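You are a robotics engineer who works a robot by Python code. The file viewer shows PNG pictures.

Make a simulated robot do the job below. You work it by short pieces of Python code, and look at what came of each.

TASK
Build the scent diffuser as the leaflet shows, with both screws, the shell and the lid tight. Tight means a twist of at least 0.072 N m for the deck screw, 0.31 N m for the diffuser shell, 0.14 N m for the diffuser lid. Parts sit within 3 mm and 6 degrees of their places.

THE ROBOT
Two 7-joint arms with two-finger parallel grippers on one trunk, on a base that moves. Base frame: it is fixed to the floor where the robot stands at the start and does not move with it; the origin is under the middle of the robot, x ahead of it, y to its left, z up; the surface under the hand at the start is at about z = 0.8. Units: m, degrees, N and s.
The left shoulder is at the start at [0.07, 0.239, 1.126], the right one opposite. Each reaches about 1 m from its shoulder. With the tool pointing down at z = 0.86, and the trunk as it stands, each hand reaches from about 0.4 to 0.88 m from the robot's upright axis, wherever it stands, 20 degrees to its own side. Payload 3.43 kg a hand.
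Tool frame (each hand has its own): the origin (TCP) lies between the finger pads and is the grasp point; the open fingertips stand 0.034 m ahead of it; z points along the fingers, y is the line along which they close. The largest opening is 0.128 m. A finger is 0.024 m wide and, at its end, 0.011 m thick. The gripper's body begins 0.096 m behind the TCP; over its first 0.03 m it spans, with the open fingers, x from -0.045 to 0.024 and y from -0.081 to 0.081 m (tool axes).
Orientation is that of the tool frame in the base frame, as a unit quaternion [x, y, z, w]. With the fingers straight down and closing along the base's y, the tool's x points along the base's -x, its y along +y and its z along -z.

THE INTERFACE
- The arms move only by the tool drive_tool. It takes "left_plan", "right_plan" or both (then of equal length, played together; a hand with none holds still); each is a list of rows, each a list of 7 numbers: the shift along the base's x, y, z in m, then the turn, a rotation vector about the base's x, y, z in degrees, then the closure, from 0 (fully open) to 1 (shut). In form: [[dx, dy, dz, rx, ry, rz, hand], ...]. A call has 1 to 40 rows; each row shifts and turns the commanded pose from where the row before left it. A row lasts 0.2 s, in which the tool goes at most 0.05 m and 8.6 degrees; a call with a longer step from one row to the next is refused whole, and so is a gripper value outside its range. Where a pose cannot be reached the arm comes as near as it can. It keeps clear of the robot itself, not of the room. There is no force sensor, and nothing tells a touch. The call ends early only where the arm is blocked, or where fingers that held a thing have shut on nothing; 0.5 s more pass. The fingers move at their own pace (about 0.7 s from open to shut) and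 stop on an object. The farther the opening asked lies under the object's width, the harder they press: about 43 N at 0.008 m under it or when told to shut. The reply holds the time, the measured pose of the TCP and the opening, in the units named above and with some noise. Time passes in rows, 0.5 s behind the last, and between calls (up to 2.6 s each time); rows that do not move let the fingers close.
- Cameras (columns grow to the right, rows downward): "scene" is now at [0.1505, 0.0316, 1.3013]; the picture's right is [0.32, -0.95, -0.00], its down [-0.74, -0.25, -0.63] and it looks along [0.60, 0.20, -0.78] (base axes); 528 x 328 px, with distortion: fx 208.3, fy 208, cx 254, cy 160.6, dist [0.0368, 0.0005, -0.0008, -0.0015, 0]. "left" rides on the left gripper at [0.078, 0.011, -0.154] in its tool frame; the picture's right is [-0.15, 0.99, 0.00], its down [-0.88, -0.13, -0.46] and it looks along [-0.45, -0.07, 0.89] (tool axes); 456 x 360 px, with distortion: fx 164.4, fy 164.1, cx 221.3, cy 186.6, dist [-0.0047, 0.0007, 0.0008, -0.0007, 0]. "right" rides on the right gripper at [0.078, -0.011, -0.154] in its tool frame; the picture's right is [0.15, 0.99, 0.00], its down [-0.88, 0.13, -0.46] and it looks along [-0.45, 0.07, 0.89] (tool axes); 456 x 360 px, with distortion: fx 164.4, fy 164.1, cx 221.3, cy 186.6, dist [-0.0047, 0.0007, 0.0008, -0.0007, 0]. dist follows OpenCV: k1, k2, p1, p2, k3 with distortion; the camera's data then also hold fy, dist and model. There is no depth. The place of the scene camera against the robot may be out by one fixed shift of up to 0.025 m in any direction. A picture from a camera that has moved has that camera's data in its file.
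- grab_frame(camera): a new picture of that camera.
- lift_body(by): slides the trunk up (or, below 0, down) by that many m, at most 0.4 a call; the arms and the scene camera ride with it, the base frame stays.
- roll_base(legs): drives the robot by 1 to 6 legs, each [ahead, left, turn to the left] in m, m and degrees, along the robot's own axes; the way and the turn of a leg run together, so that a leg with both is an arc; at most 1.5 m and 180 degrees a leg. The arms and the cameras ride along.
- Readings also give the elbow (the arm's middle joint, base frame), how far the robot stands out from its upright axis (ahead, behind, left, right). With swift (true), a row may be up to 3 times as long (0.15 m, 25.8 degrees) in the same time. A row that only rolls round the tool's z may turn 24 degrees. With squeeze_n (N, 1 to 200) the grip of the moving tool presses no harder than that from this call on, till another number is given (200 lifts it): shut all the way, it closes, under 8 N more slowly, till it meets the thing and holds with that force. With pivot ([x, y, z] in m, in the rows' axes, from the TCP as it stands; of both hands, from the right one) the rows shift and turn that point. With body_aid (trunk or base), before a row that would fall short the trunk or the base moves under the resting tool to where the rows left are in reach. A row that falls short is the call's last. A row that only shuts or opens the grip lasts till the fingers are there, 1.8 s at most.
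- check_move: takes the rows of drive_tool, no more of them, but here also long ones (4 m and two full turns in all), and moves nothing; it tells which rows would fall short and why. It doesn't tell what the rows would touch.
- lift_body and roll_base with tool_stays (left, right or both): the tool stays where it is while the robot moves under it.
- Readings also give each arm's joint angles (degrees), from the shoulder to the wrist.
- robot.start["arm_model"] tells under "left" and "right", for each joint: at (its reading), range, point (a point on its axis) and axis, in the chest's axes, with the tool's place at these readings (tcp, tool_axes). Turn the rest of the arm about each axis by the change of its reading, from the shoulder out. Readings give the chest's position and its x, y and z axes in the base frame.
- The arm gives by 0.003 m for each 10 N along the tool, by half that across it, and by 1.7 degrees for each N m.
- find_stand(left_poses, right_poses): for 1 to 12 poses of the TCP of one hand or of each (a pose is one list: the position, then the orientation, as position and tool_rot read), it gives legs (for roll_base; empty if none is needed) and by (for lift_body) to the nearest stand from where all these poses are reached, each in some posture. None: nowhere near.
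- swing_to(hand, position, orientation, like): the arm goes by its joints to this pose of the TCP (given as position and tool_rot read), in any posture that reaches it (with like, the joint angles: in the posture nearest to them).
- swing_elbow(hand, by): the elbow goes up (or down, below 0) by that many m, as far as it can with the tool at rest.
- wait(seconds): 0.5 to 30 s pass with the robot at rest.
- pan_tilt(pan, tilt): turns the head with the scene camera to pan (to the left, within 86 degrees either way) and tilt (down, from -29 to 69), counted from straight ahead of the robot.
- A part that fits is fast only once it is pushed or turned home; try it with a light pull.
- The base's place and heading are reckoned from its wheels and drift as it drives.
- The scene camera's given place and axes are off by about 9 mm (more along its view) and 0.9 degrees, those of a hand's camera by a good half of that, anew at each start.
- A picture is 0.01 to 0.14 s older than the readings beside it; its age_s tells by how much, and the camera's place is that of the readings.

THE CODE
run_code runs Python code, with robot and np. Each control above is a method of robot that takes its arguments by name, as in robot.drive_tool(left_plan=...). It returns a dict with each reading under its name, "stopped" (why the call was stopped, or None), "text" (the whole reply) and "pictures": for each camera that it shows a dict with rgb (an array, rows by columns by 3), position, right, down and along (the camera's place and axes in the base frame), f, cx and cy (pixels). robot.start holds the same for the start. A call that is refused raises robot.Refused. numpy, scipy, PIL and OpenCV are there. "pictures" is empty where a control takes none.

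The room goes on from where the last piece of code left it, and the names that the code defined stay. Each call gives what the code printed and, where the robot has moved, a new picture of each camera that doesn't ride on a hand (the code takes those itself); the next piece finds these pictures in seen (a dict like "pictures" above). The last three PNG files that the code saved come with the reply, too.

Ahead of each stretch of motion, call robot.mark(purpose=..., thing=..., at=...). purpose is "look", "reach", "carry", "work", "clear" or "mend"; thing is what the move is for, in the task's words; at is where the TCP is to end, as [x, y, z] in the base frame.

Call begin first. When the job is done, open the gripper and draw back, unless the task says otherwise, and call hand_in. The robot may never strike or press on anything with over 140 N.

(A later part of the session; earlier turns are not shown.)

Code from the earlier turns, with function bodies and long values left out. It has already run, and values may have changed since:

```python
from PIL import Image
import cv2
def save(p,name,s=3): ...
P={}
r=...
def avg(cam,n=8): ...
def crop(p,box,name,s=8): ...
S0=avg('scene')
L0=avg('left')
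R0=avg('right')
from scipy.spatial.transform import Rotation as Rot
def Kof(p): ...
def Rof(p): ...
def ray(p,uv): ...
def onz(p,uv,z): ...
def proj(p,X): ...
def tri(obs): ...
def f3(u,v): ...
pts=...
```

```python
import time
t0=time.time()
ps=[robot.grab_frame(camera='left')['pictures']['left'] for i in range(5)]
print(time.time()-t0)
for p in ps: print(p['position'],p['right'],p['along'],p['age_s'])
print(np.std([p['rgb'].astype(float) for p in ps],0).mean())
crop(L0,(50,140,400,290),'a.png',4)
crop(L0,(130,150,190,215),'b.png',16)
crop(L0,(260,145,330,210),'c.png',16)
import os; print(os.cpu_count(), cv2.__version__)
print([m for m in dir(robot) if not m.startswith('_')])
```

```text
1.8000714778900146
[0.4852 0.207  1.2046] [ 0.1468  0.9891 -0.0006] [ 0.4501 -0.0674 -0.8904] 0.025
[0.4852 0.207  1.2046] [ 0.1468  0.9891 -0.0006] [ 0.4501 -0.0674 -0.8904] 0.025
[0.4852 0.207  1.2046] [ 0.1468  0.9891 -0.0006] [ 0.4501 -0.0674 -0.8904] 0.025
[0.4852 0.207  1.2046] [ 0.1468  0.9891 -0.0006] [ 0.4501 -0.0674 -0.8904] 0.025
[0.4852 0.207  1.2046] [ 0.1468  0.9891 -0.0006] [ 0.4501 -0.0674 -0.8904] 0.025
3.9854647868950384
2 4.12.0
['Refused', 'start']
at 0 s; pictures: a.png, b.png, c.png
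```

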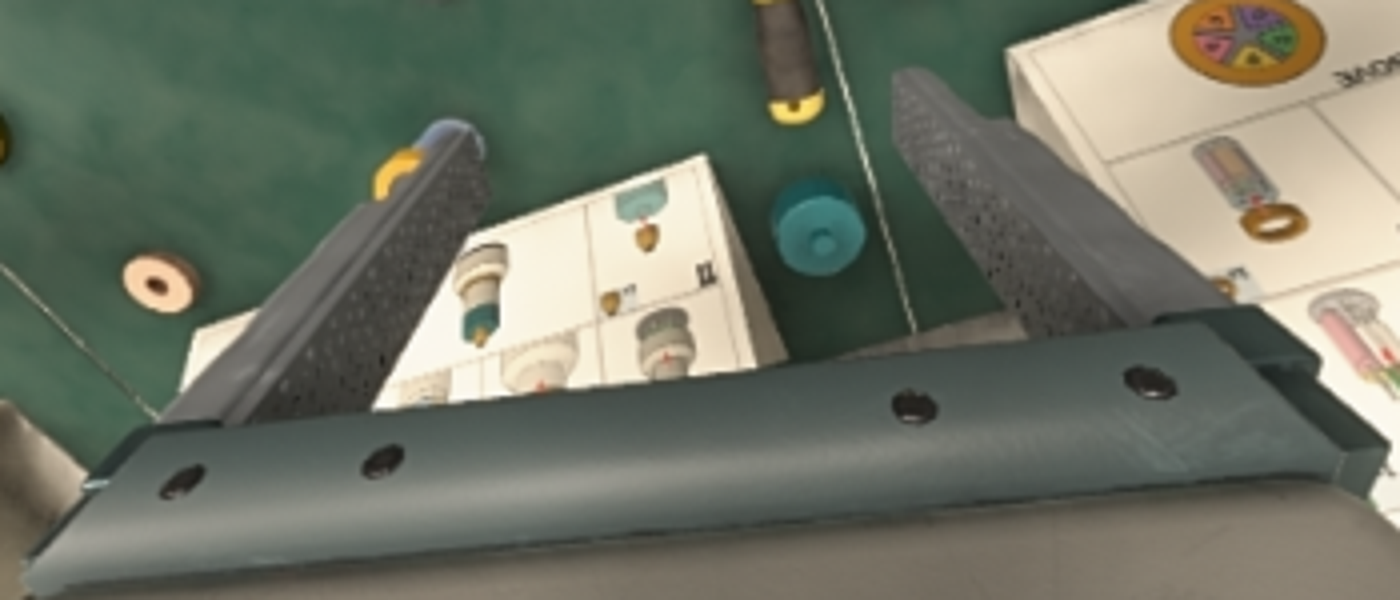

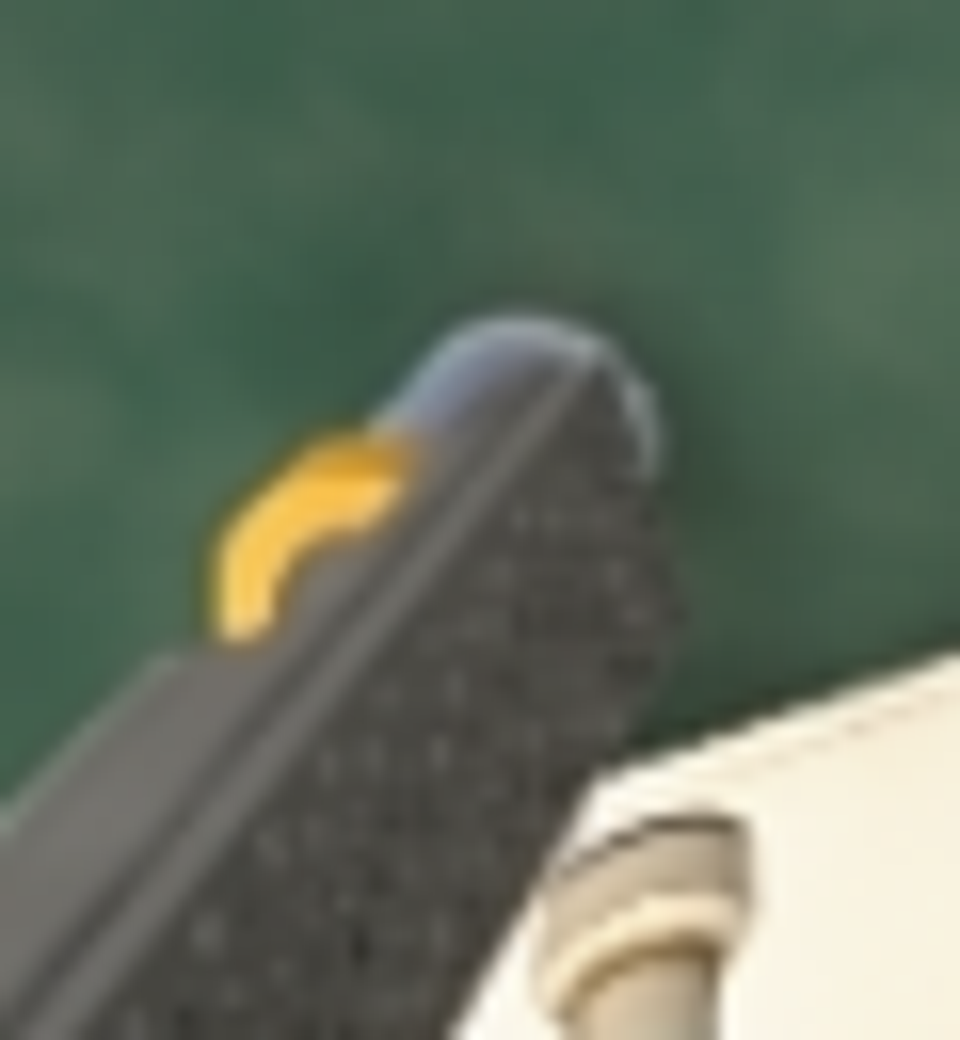

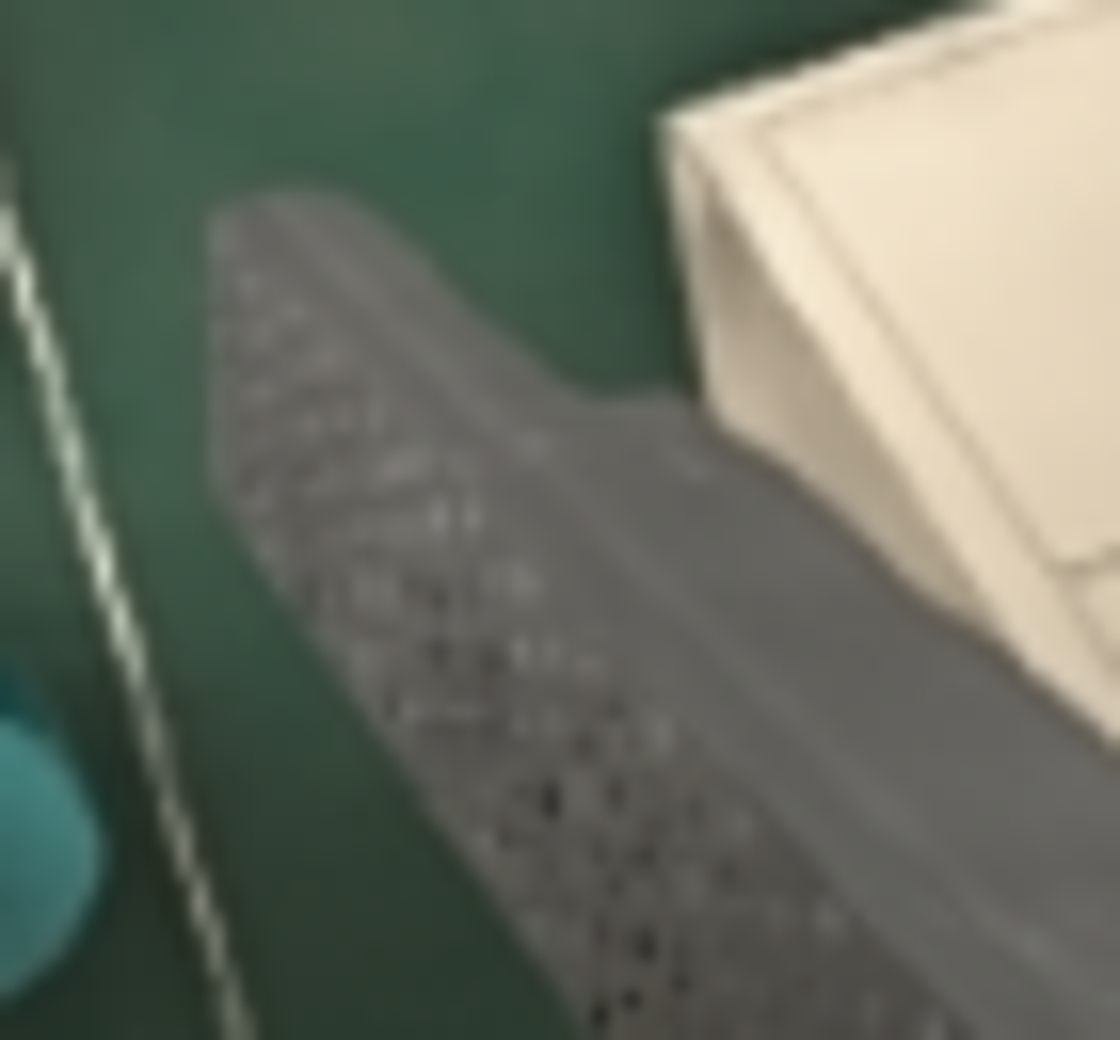

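```python
import pickle
Q0=Rot.from_quat([0,1,0,0])
def ori(yaw,pitch=0,roll=0,spin=0):
    return Rot.from_euler('ZYX',[yaw,pitch,roll],degrees=True)*Q0*Rot.from_euler('z',spin,degrees=True)
MOUNT={}
for h,p in (('left',L0),('right',R0)):
    MOUNT[h]=dict(t=np.array([0.078,0.011 if h=='left' else -0.011,-0.154]),R=Q0.as_matrix().T@Rof(p))
    print(MOUNT[h]['R'].T)
def cz(box,s,u,v): return (box[0]+(u+.5)/s-.5, box[1]+(v+.5)/s-.5)
bl=(30,0);br=(220,80)
for k,(a,b) in {'cellN_red':((922,300),(1110,228)),'cellN_end':((1088,220),(1296,212)),'cellF_red':((1155,415),(1232,362)),'cellF_end':((1000,487),(1064,375)),
 'scrN':((748,388),(953,241)),'scrF':((838,570),(917,385)),'postL':((456,695),(545,383)),'postR':((261,772),(329,384)),'pinN':((262,602),(444,258)),'pinF':((428,860),(412,497)),
 'c1':((592,318),(822,127)),'c2':((1088,40),(1337,80)),'c3':((1247,487),(1212,417)),'c4':((802,700),(760,455))}.items():
    print(k,*tri([(L0,cz(bl,7,*a)),(R0,cz(br,7,*b))]))
def chk(h,p0,p1,dyaw):
    d=np.array(p1)-np.array(p0)
    return robot.check_move(**{h+'_plan':[[*d,0,0,dyaw,0.7]]})['text']
print(chk('left',[0.563,0.196,1.05],[0.365,0.135,0.86],-78))
print(chk('left',[0.563,0.196,1.05],[0.41,0.145,0.86],102))
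print(chk('left',[0.563,0.196,1.05],[0.41,0.145,0.86],-258))
print(chk('left',[0.563,0.196,1.05],[0.445,-0.08,0.85],-82))
print(chk('left',[0.563,0.196,1.05],[0.445,-0.08,0.85],-262))
print(chk('right',[0.4775,-0.2125,1.05],[0.41,0.145,0.86],102))
print(chk('right',[0.4775,-0.2125,1.05],[0.41,0.145,0.86],-78))
print(chk('right',[0.4775,-0.2125,1.05],[0.445,-0.08,0.85],98))
```

```text
[[-0.1468  0.9892  0.0006]
 [-0.8808 -0.1305 -0.4551]
 [-0.4501 -0.0674  0.8904]]
[[ 0.1463  0.9892 -0.0004]
 [-0.8816  0.1302 -0.4537]
 [-0.4487  0.0667  0.8912]]
cellN_red [0.368  0.113  0.8167] [array([-0.28, -1.82]), array([-1.05,  1.15])]
cellN_end [0.3581 0.1609 0.8218] [array([-0.35, -3.76]), array([-2.34,  2.23])]
cellF_red [0.4004 0.1689 0.8222] [array([-0.16, -2.83]), array([-1.73,  1.75])]
cellF_end [0.4107 0.1222 0.818 ] [array([-0.17, -1.57]), array([-0.89,  1.03])]
scrN [0.3797 0.0628 0.8218] [array([-0.47, -2.14]), array([-1.15,  1.45])]
scrF [0.4221 0.0728 0.8222] [array([-0.4 , -2.37]), array([-1.24,  1.66])]
postL [ 0.4374 -0.0471  0.8252] [array([-0.32, -1.2 ]), array([-0.51,  0.95])]
postR [ 0.4479 -0.115   0.825 ] [array([-0.33, -1.1 ]), array([-0.4 ,  0.92])]
pinN [ 0.407  -0.0904  0.8247] [array([-0.53, -1.44]), array([-0.57,  1.16])]
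pinF [ 0.4789 -0.0778  0.8251] [array([-0.19, -0.89]), array([-0.33,  0.74])]
c1 [0.3544 0.0199 0.8042] [array([-0.56, -1.92]), array([-0.96,  1.35])]
c2 [0.3201 0.1671 0.8049] [array([-0.3 , -3.26]), array([-2.01,  1.88])]
c3 [0.4176 0.1896 0.8066] [array([-0.03, -2.41]), array([-1.46,  1.51])]
c4 [0.4518 0.0442 0.8053] [array([-0.21, -1.38]), array([-0.65,  1.03])]
every row is in reach
left hand would fall short: row 1 (row 1: joint 3, 7 at its end (1 is at the shoulder); short by 0.038 m and 15.0 degrees; another posture of the arm reaches the last pose; with body_aid the robot looks for a place from which the rows are in reach)
every row is in reach
every row is in reach
every row is in reach
every row is in reach
every row is in reach
right hand would fall short: row 1 (row 1: joint 7 at its end (1 is at the shoulder); short by 0.019 m and 8.0 degrees; another posture of the arm reaches the last pose; with body_aid the robot looks for a place from which the rows are in reach)
at 0 s; pictures: scene
```

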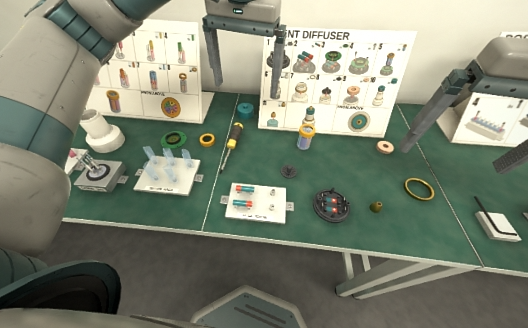

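```python
CMD={'left':np.array([0.563,0.196,1.0505,0,0,0,0,0.128]),'right':np.array([0.4773,-0.2126,1.0503,0,0,0,0,0.128])}
LOG=[]; PIC={'S0':S0,'L0':L0,'R0':R0}
for k,c in (('S0','scene'),('L0','left'),('R0','right')): PIC[k]['cam']=c
def W(h,base=None,p=None,x=None,y=None,z=None,yaw=None,pitch=None,roll=None,spin=None,w=None,d=None):
    s=(CMD[h] if base is None else base).copy()
    if p is not None: s[:len(p)]=p
    for i,v in enumerate((x,y,z,yaw,pitch,roll,spin,w)):
        if v is not None: s[i]=v
    if d is not None: s[:3]+=d
    return s
def chain(h,*kws):
    out=[]; b=CMD[h]
    for kw in kws: b=W(h,b,**kw); out.append(b)
    return out
def Rs(s): return ori(*s[3:7])
def dense(s0,wps,blend):
    P=[s0]+list(wps); out=[P[0]]
    def lin(a,b,n=40): return [a+(b-a)*t for t in np.linspace(0,1,n)[1:]]
    for i in range(1,len(P)-1):
        la=np.linalg.norm((P[i]-P[i-1])[:3]); lb=np.linalg.norm((P[i+1]-P[i])[:3])
        if blend<=0 or la<1e-6 or lb<1e-6: out+=lin(out[-1],P[i]); continue
        a=P[i]+(P[i-1]-P[i])*min(blend/la,.45); b=P[i]+(P[i+1]-P[i])*min(blend/lb,.45)
        out+=lin(out[-1],a); out+=[(1-t)**2*a+2*t*(1-t)*P[i]+t*t*b for t in np.linspace(0,1,20)[1:]]
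    out+=lin(out[-1],P[-1]); return np.array(out)
def costof(D,v,wd):
    R=Rot.concatenate([Rs(s) for s in D]); a=np.degrees((R[1:]*R[:-1].inv()).magnitude())
    c=np.maximum(np.linalg.norm(np.diff(D[:,:3],axis=0),axis=1)/v,a/wd); c=np.maximum(c,np.abs(np.diff(D[:,7]))/0.2)+1e-9
    return np.r_[0,np.cumsum(c)]
def prof(n):
    w=np.ones(n)
    if n>=5: w[0]=.4; w[1]=.8; w[-1]=.3; w[-2]=.7
    elif n>=3: w[0]=.7; w[-1]=.5
    return w
def nrows(c):
    n=1
    while prof(n).sum()<c[-1]-1e-5: n+=1
    return n
def sample(D,c,n):
    w=prof(n); t=np.cumsum(w)/w.sum()*c[-1]
    return np.array([np.interp(t,c,D[:,j]) for j in range(D.shape[1])]).T
def torows(s0,S):
    rows=[]; a=s0
    for b in S:
        rows.append([float(x) for x in (*(b[:3]-a[:3]),*np.degrees((Rs(b)*Rs(a).inv()).as_rotvec()),np.clip(1-b[7]/0.128,0,1))]); a=b
    return rows
def plan(left=None,right=None,v=0.04,wd=8.3,blend=0.03,n=None):
    G={h:w for h,w in (('left',left),('right',right)) if w is not None}
    DD={h:dense(CMD[h],chain(h,*w) if isinstance(w[0],dict) else w,blend) for h,w in G.items()}
    C={h:costof(D,v,wd) for h,D in DD.items()}
    n=max([nrows(c) for c in C.values()]+[n or 1])
    return {h:sample(DD[h],C[h],n) for h in G}
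def report(r,hs=('left','right')):
    for h in hs:
        e=np.array(r[h+'_position'])-CMD[h][:3]; a=np.degrees((Rot.from_quat(r[h+'_tool_rot'])*Rs(CMD[h]).inv()).as_rotvec())
        print(h,'t',r['t'],'pos',r[h+'_position'],'err mm',np.round(e*1e3,1),'deg',np.round(a,2),'w',r[h+'_width'],'j',r[h+'_joint angles'])
    if r['stopped']: print('STOPPED',r['stopped'])
def run(SS,quiet=False,**kw):
    global LAST
    n=len(next(iter(SS.values())))
    for i in range(0,n,40):
        args={h+'_plan':torows(CMD[h],S[i:i+40]) for h,S in SS.items()}
        r=robot.drive_tool(**args,**kw); LAST=r
        for h,S in SS.items(): CMD[h]=S[i:i+40][-1].copy()
        LOG.append(({k:v for k,v in r.items() if k!='pictures'},{h:c.copy() for h,c in CMD.items()}))
        if r['stopped']: print(r['text']); break
    if not quiet or r['stopped']: report(r,SS.keys())
    if r['stopped']: raise RuntimeError('stopped')
    return r
def go(left=None,right=None,v=0.04,wd=8.3,blend=0.03,n=None,**kw): return run(plan(left,right,v,wd,blend,n),**kw)
def check(left=None,right=None,v=0.08,wd=20,blend=0.03):
    SS=plan(left,right,v,wd,blend)
    k=int(np.ceil(len(next(iter(SS.values())))/40))
    t=robot.check_move(**{h+'_plan':torows(CMD[h],S[::-1][::k][::-1]) for h,S in SS.items()})['text']; print(t); return t
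def snap(cam,name,n=6):
    p=avg(cam,n); p['cam']=cam; p['read']=LOG[-1][0]; p['cmd']={h:c.copy() for h,c in CMD.items()}; PIC[name]=p
    pickle.dump(p,open('pic_'+name+'.pkl','wb'))
    if cam!='scene':
        t,R=toolof(p); print(name,'tool',t,'vs cmd mm',np.round((t-CMD[cam][:3])*1e3,1),np.round(np.degrees((Rot.from_matrix(R)*Rs(CMD[cam]).inv()).as_rotvec()),2))
    return p
def toolof(p):
    m=MOUNT[p['cam']]; R=Rof(p)@m['R'].T; return p['position']-R@m['t'],R
LOG.append(({k:v for k,v in robot.start.items() if k!='pictures'},{h:c.copy() for h,c in CMD.items()}))
for k in PIC: PIC[k]['read']=LOG[0][0]; PIC[k]['cmd']=LOG[0][1]
robot.mark(purpose='reach',thing='cell',at=[0.363,0.137,0.85])
r=go(left=[dict(p=[0.363,0.137,0.93],yaw=-77.5,w=0.04)])
print(r['text'], r['pictures'].keys())
save(snap('left','L1'),'a.png'); save(snap('scene','S1'),'b.png')
crop(PIC['S1'],(250,20,425,145),'c.png',9)
```

```text
left t 3.6 pos [0.3633, 0.1363, 0.9296] err mm [ 0.3 -0.7 -0.4] deg [-0.02  0.16  0.  ] w 0.0403 j [89.9, 35.8, -80.4, 144.3, 97.7, -95.6, 31.4]
t: 3.6
left_position: [0.3633, 0.1363, 0.9296]
left_tool_rot: [0.626, 0.78, -0.001, -0.001]
left_width: 0.0403
left_joint angles: [89.9, 35.8, -80.4, 144.3, 97.7, -95.6, 31.4]
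left_elbow: [0.4358, 0.4624, 1.1271]
right_position: [0.4775, -0.2126, 1.0506]
right_tool_rot: [0.0, 1.0, 0.001, -0.001]
right_width: 0.1279
right_joint angles: [89.2, 42.3, -59.7, 122.0, -73.8, 115.2, -96.9]
right_elbow: [0.4066, -0.504, 1.137]
left joints allow a turn about the tool's z of: [200.0, -140.0]
trunk travel left (down, up): [-0.606, 0.334]
robot x, y, heading: [0.0009, -0.0019, 0.1]
stands out: [0.522, 0.299, 0.537, 0.59]
chest position: [0.004, 0.0006, 1.1245]
chest axes: [[1.0, 0.0, -0.0038], [0.0, 1.0, 0.0003], [0.0038, -0.0003, 1.0]]
head pan, tilt: [18.5, 50.8] dict_keys([])
L1 tool [0.361  0.1363 0.931 ] vs cmd mm [-2.  -0.7  1. ] [ 0.03  0.16 -0.01]
at 4 s; pictures: scene, a.png, b.png, c.png
```

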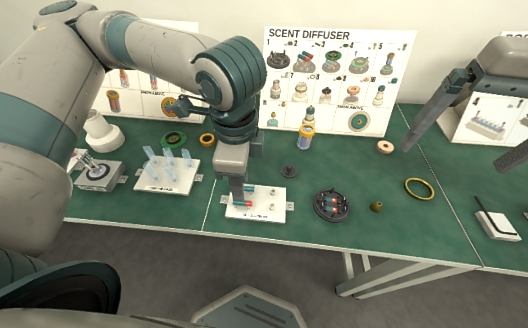

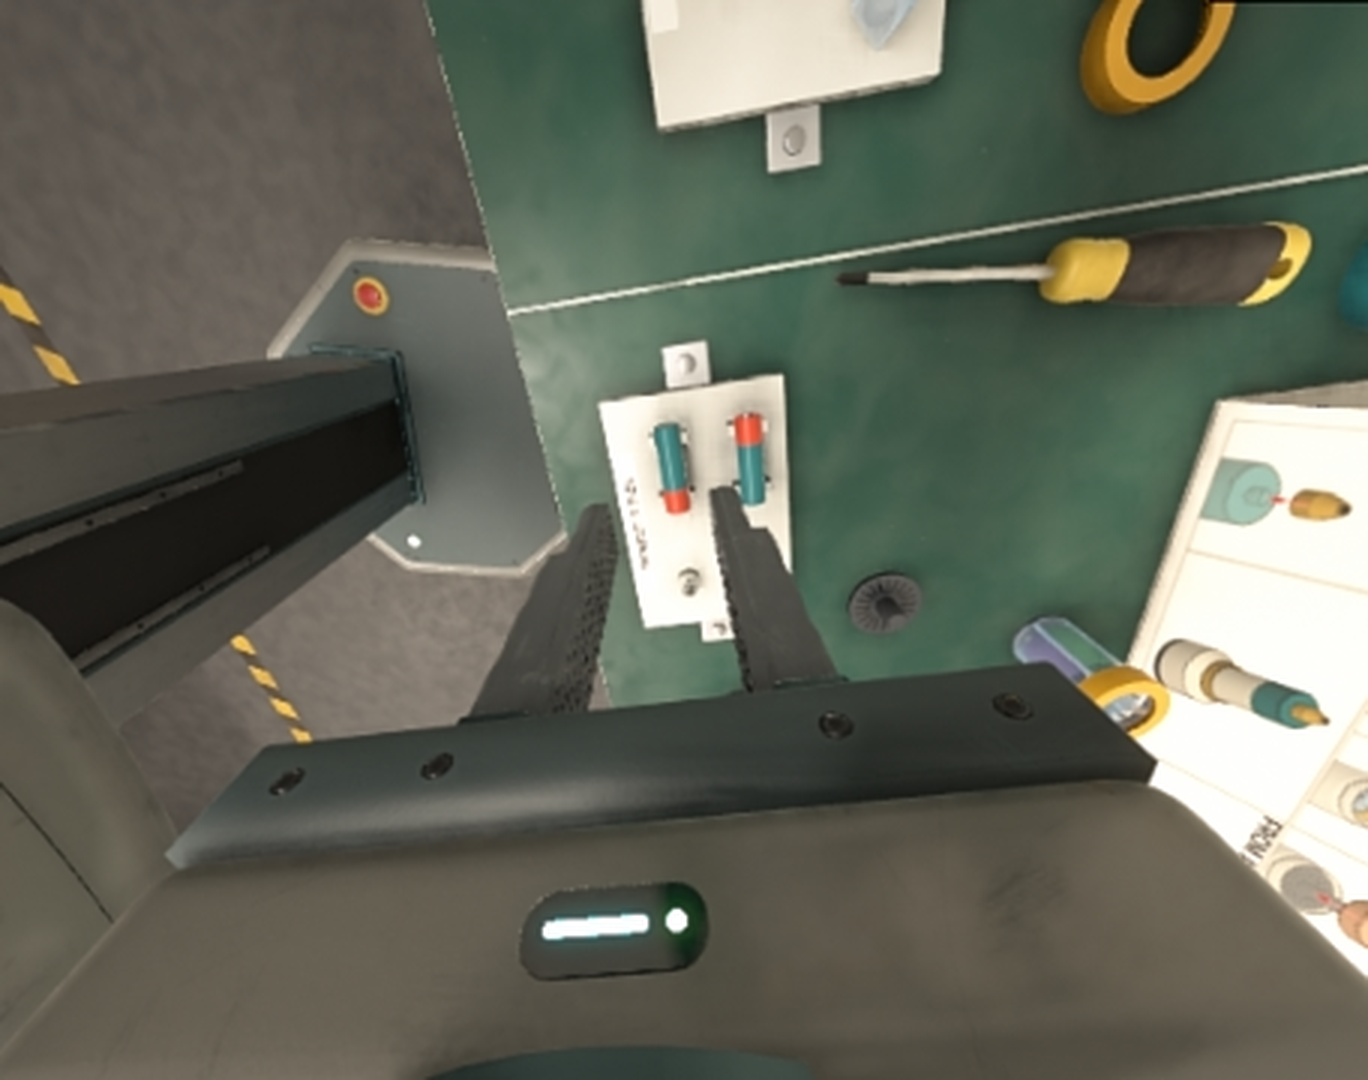

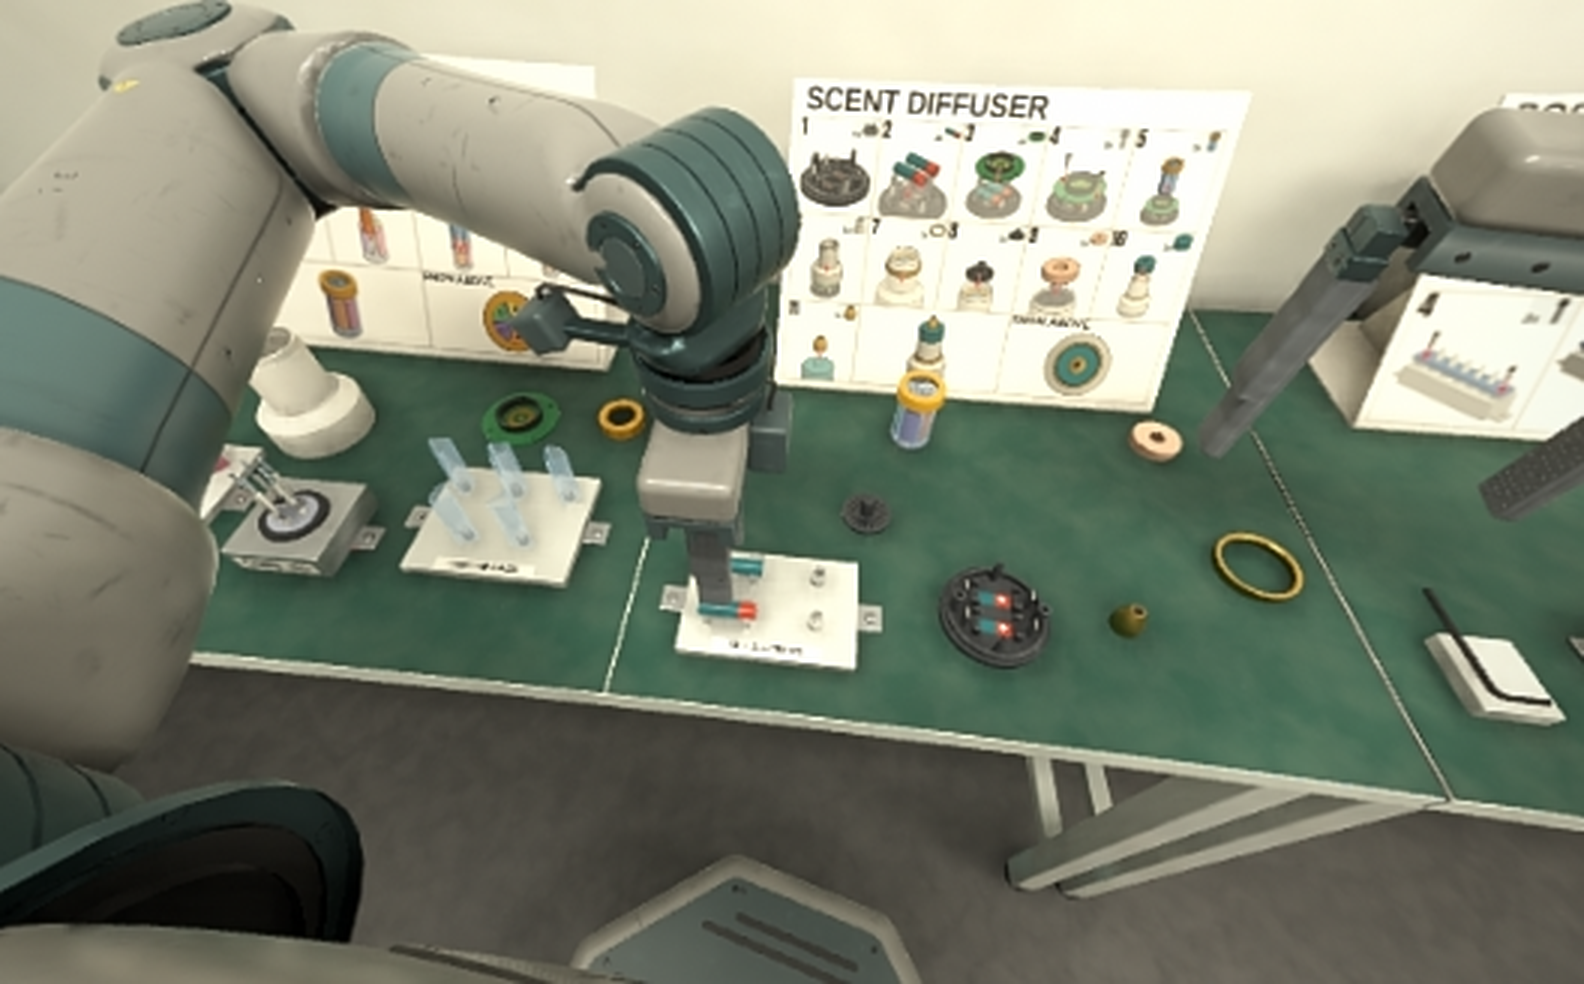

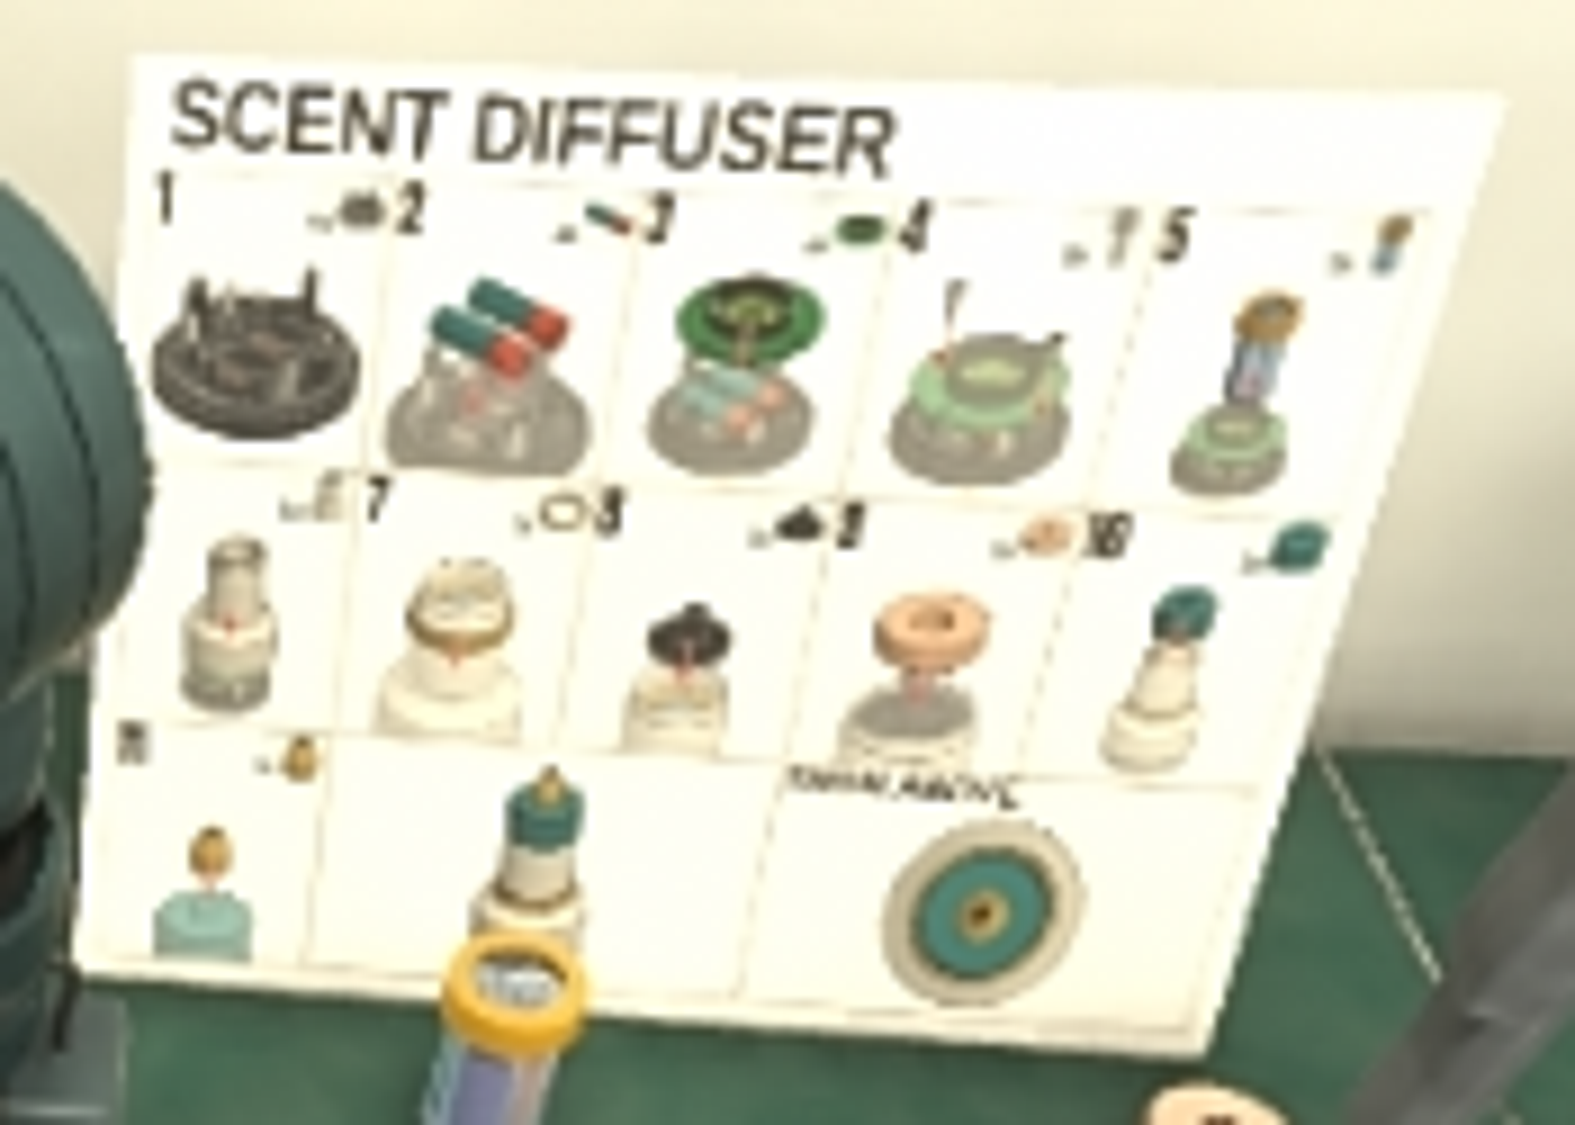

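```python
p=snap('left','L1b'); print(p['position'],PIC['L1']['position'],p['along'],PIC['L1']['along'])
p=snap('right','R1'); print(p['position'],PIC['R0']['position'])
p=snap('scene','S1b'); print(p['position'],PIC['S1']['position'],seen['scene']['position'],S0['position'])
print(robot.grab_frame(camera='left')['taken'])
crop(PIC['L1b'],(190,105,310,220),'a.png',11)
crop(PIC['L1b'],(270,60,456,130),'b.png',8)
save(PIC['R1'],'c.png')
def gray(p): return cv2.cvtColor(p['rgb'],cv2.COLOR_RGB2GRAY).astype(np.float32)
print(cv2.phaseCorrelate(gray(PIC['L1'])[0:160,180:440],gray(PIC['L1b'])[0:160,180:440]))
```

```text
L1b tool [0.361  0.1363 0.931 ] vs cmd mm [-2.  -0.7  1. ] [ 0.03  0.16 -0.01]
[0.3553 0.2148 1.0851] [0.3553 0.2148 1.0851] [ 0.0291 -0.4536 -0.8907] [ 0.0291 -0.4536 -0.8907]
R1 tool [ 0.4772 -0.213   1.0499] vs cmd mm [-0.1 -0.4 -0.4] [0.01 0.06 0.  ]
[ 0.3994 -0.224   1.204 ] [ 0.3992 -0.2238  1.204 ]
[0.15   0.0314 1.3004] [0.15   0.0314 1.3004] [0.15   0.0314 1.3004] [0.1505 0.0316 1.3013]

((0.008473357900470546, -0.0011988180604873833), 1.0012326060401069)
at 4 s; pictures: a.png, b.png, c.png
```

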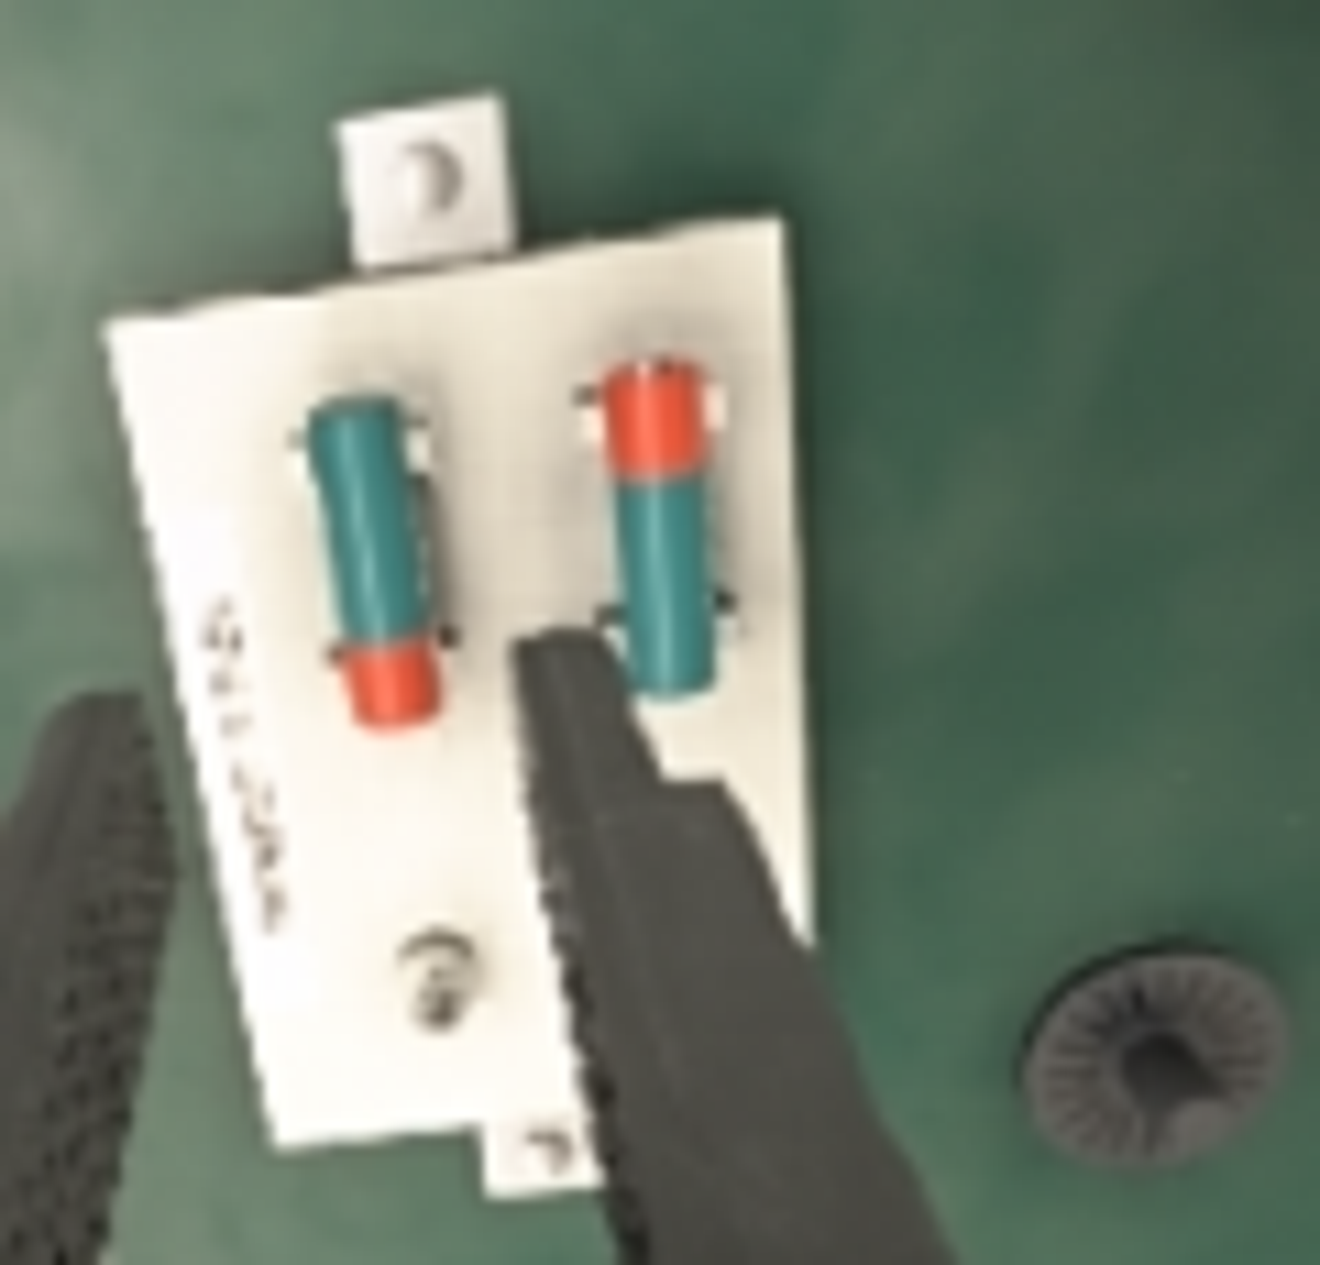

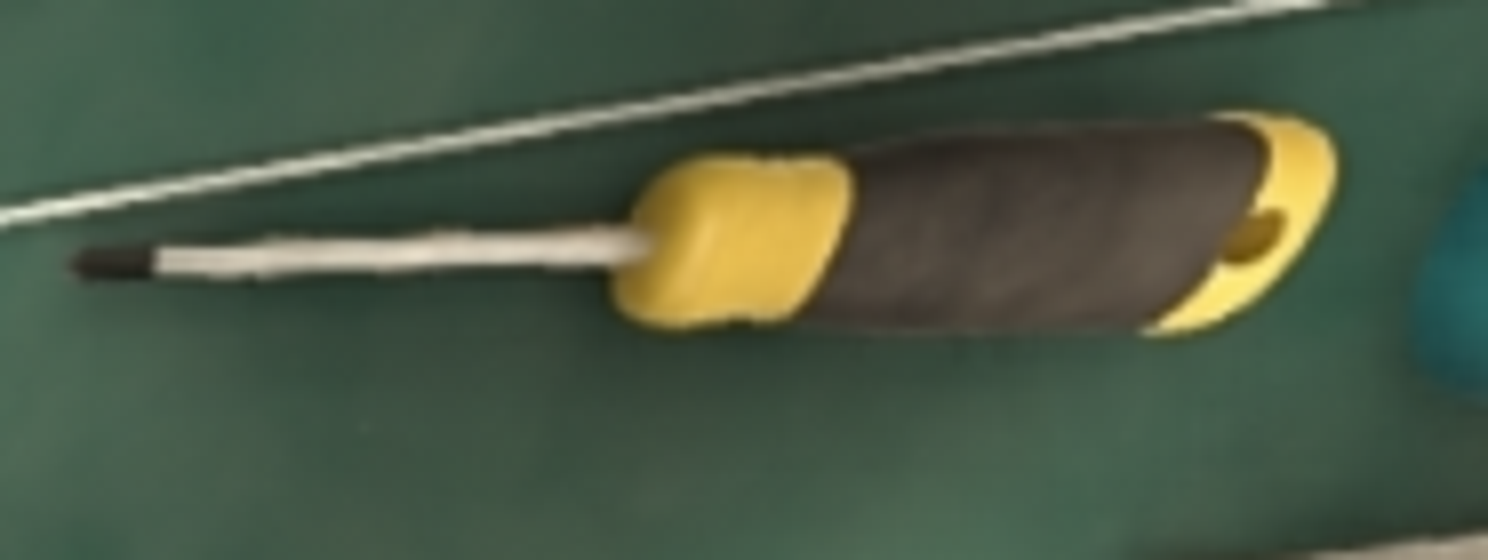

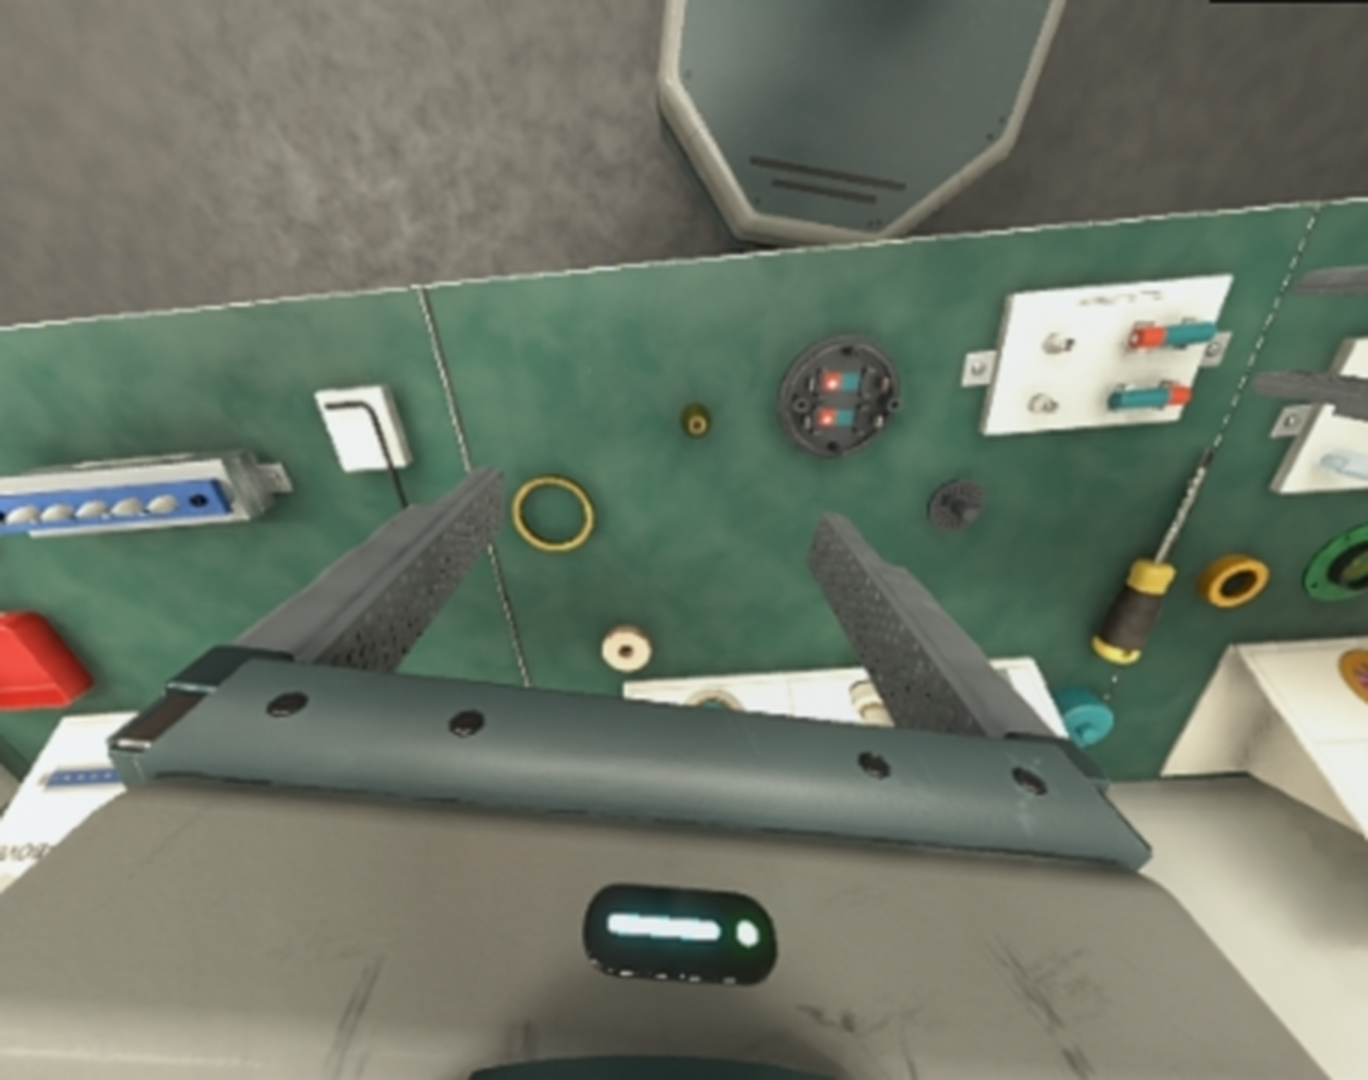

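```python
CAL={c:np.zeros(6) for c in ('left','right','scene')}   # shift (camera axes, m) and turn (rad)
DEV={}
def withpose(p,t,R):
    q=dict(p); q['position']=t; q['right'],q['down'],q['along']=R.T; return q
def cal(name,C=None,dev=None):
    p=PIC[name]; c=(C or CAL)[p['cam']]; R=Rof(p)
    t=p['position']+R@c[:3]; R=R@Rot.from_rotvec(c[3:]).as_matrix()
    d=(DEV if dev is None else dev).get(name)
    if d is not None: t=t+d[:3]; R=Rot.from_rotvec(d[3:]).as_matrix()@R
    return withpose(p,t,R)
def intool(name,C=None):
    p=PIC[name]; c=(C or CAL)[p['cam']]; m=MOUNT[p['cam']]
    return withpose(p,m['t']+m['R']@c[:3],m['R']@Rot.from_rotvec(c[3:]).as_matrix())
FOBS=[('L1',(0.012,0.02015,0.034),cz((190,105),11,508,642)),('L1',(0.012,-0.02015,0.034),cz((190,105),11,143,692)),('L1',(-0.012,-0.02015,0.034),cz((190,105),11,180,855)),
('L0',(0.012,0.064,0.034),cz((260,145),16,208,203)),('L0',(-0.012,0.064,0.034),cz((260,145),16,213,490)),('L0',(0.012,-0.064,0.034),cz((130,150),16,600,355)),('L0',(-0.012,-0.064,0.034),cz((130,150),16,688,615))]
for n,X,uv in FOBS: print(X,proj(intool(n),X)[0]-uv, onz(intool(n),uv,0.034))
def tiles(items,name,half=12,s=14,cols=4,marks=None,gain=None):
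    # items: (picname,(u,v),label); grid lines each 5 px labelled
    T=[]
    for it in items:
        n,uv,lab=it[:3]
        u,v=int(round(uv[0])),int(round(uv[1]))
        im=cv2.copyMakeBorder(PIC[n]['rgb'],60,60,60,60,cv2.BORDER_CONSTANT)[v+60-half:v+60+half+1,u+60-half:u+60+half+1]
        if gain: lo,hi=np.percentile(im,[0.5,gain]); im=np.clip((im-lo)/(hi-lo+1e-6)*255,0,255).astype(np.uint8)
        im=cv2.resize(im,None,fx=s,fy=s,interpolation=cv2.INTER_CUBIC)
        c=(int((uv[0]-u+half+.5)*s),int((uv[1]-v+half+.5)*s))
        cv2.drawMarker(im,c,(255,0,255),cv2.MARKER_CROSS,s,1)
        cv2.putText(im,f'{n} {lab}',(3,14),0,0.5,(255,255,0),1); cv2.rectangle(im,(0,0),(im.shape[1]-1,im.shape[0]-1),(0,0,0),1); T.append(im)
    while len(T)%cols: T.append(np.zeros_like(T[0]))
    Image.fromarray(np.vstack([np.hstack(T[i:i+cols]) for i in range(0,len(T),cols)])).save(name)
crop(PIC['R1'],(140,145,300,205),'a.png',10)
crop(PIC['S1'],(215,160,395,230),'b.png',9)
crop(PIC['R1'],(315,80,456,170),'c.png',10)
```

```text
(0.012, 0.02015, 0.034) [ 1.3392 -0.197 ] [0.012  0.0185 0.034 ]
(0.012, -0.02015, 0.034) [ 1.4193 -0.095 ] [ 0.0121 -0.0219  0.034 ]
(-0.012, -0.02015, 0.034) [1.7047 2.5898] [-0.0081 -0.0216  0.034 ]
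(0.012, 0.064, 0.034) [1.545  0.3182] [0.0127 0.0622 0.034 ]
(-0.012, 0.064, 0.034) [1.2924 0.865 ] [-0.0106  0.0624  0.034 ]
(0.012, -0.064, 0.034) [1.912  0.5772] [ 0.0131 -0.0661  0.034 ]
(-0.012, -0.064, 0.034) [1.7788 1.3367] [-0.0098 -0.0657  0.034 ]
at 4 s; pictures: a.png, b.png, c.png
```

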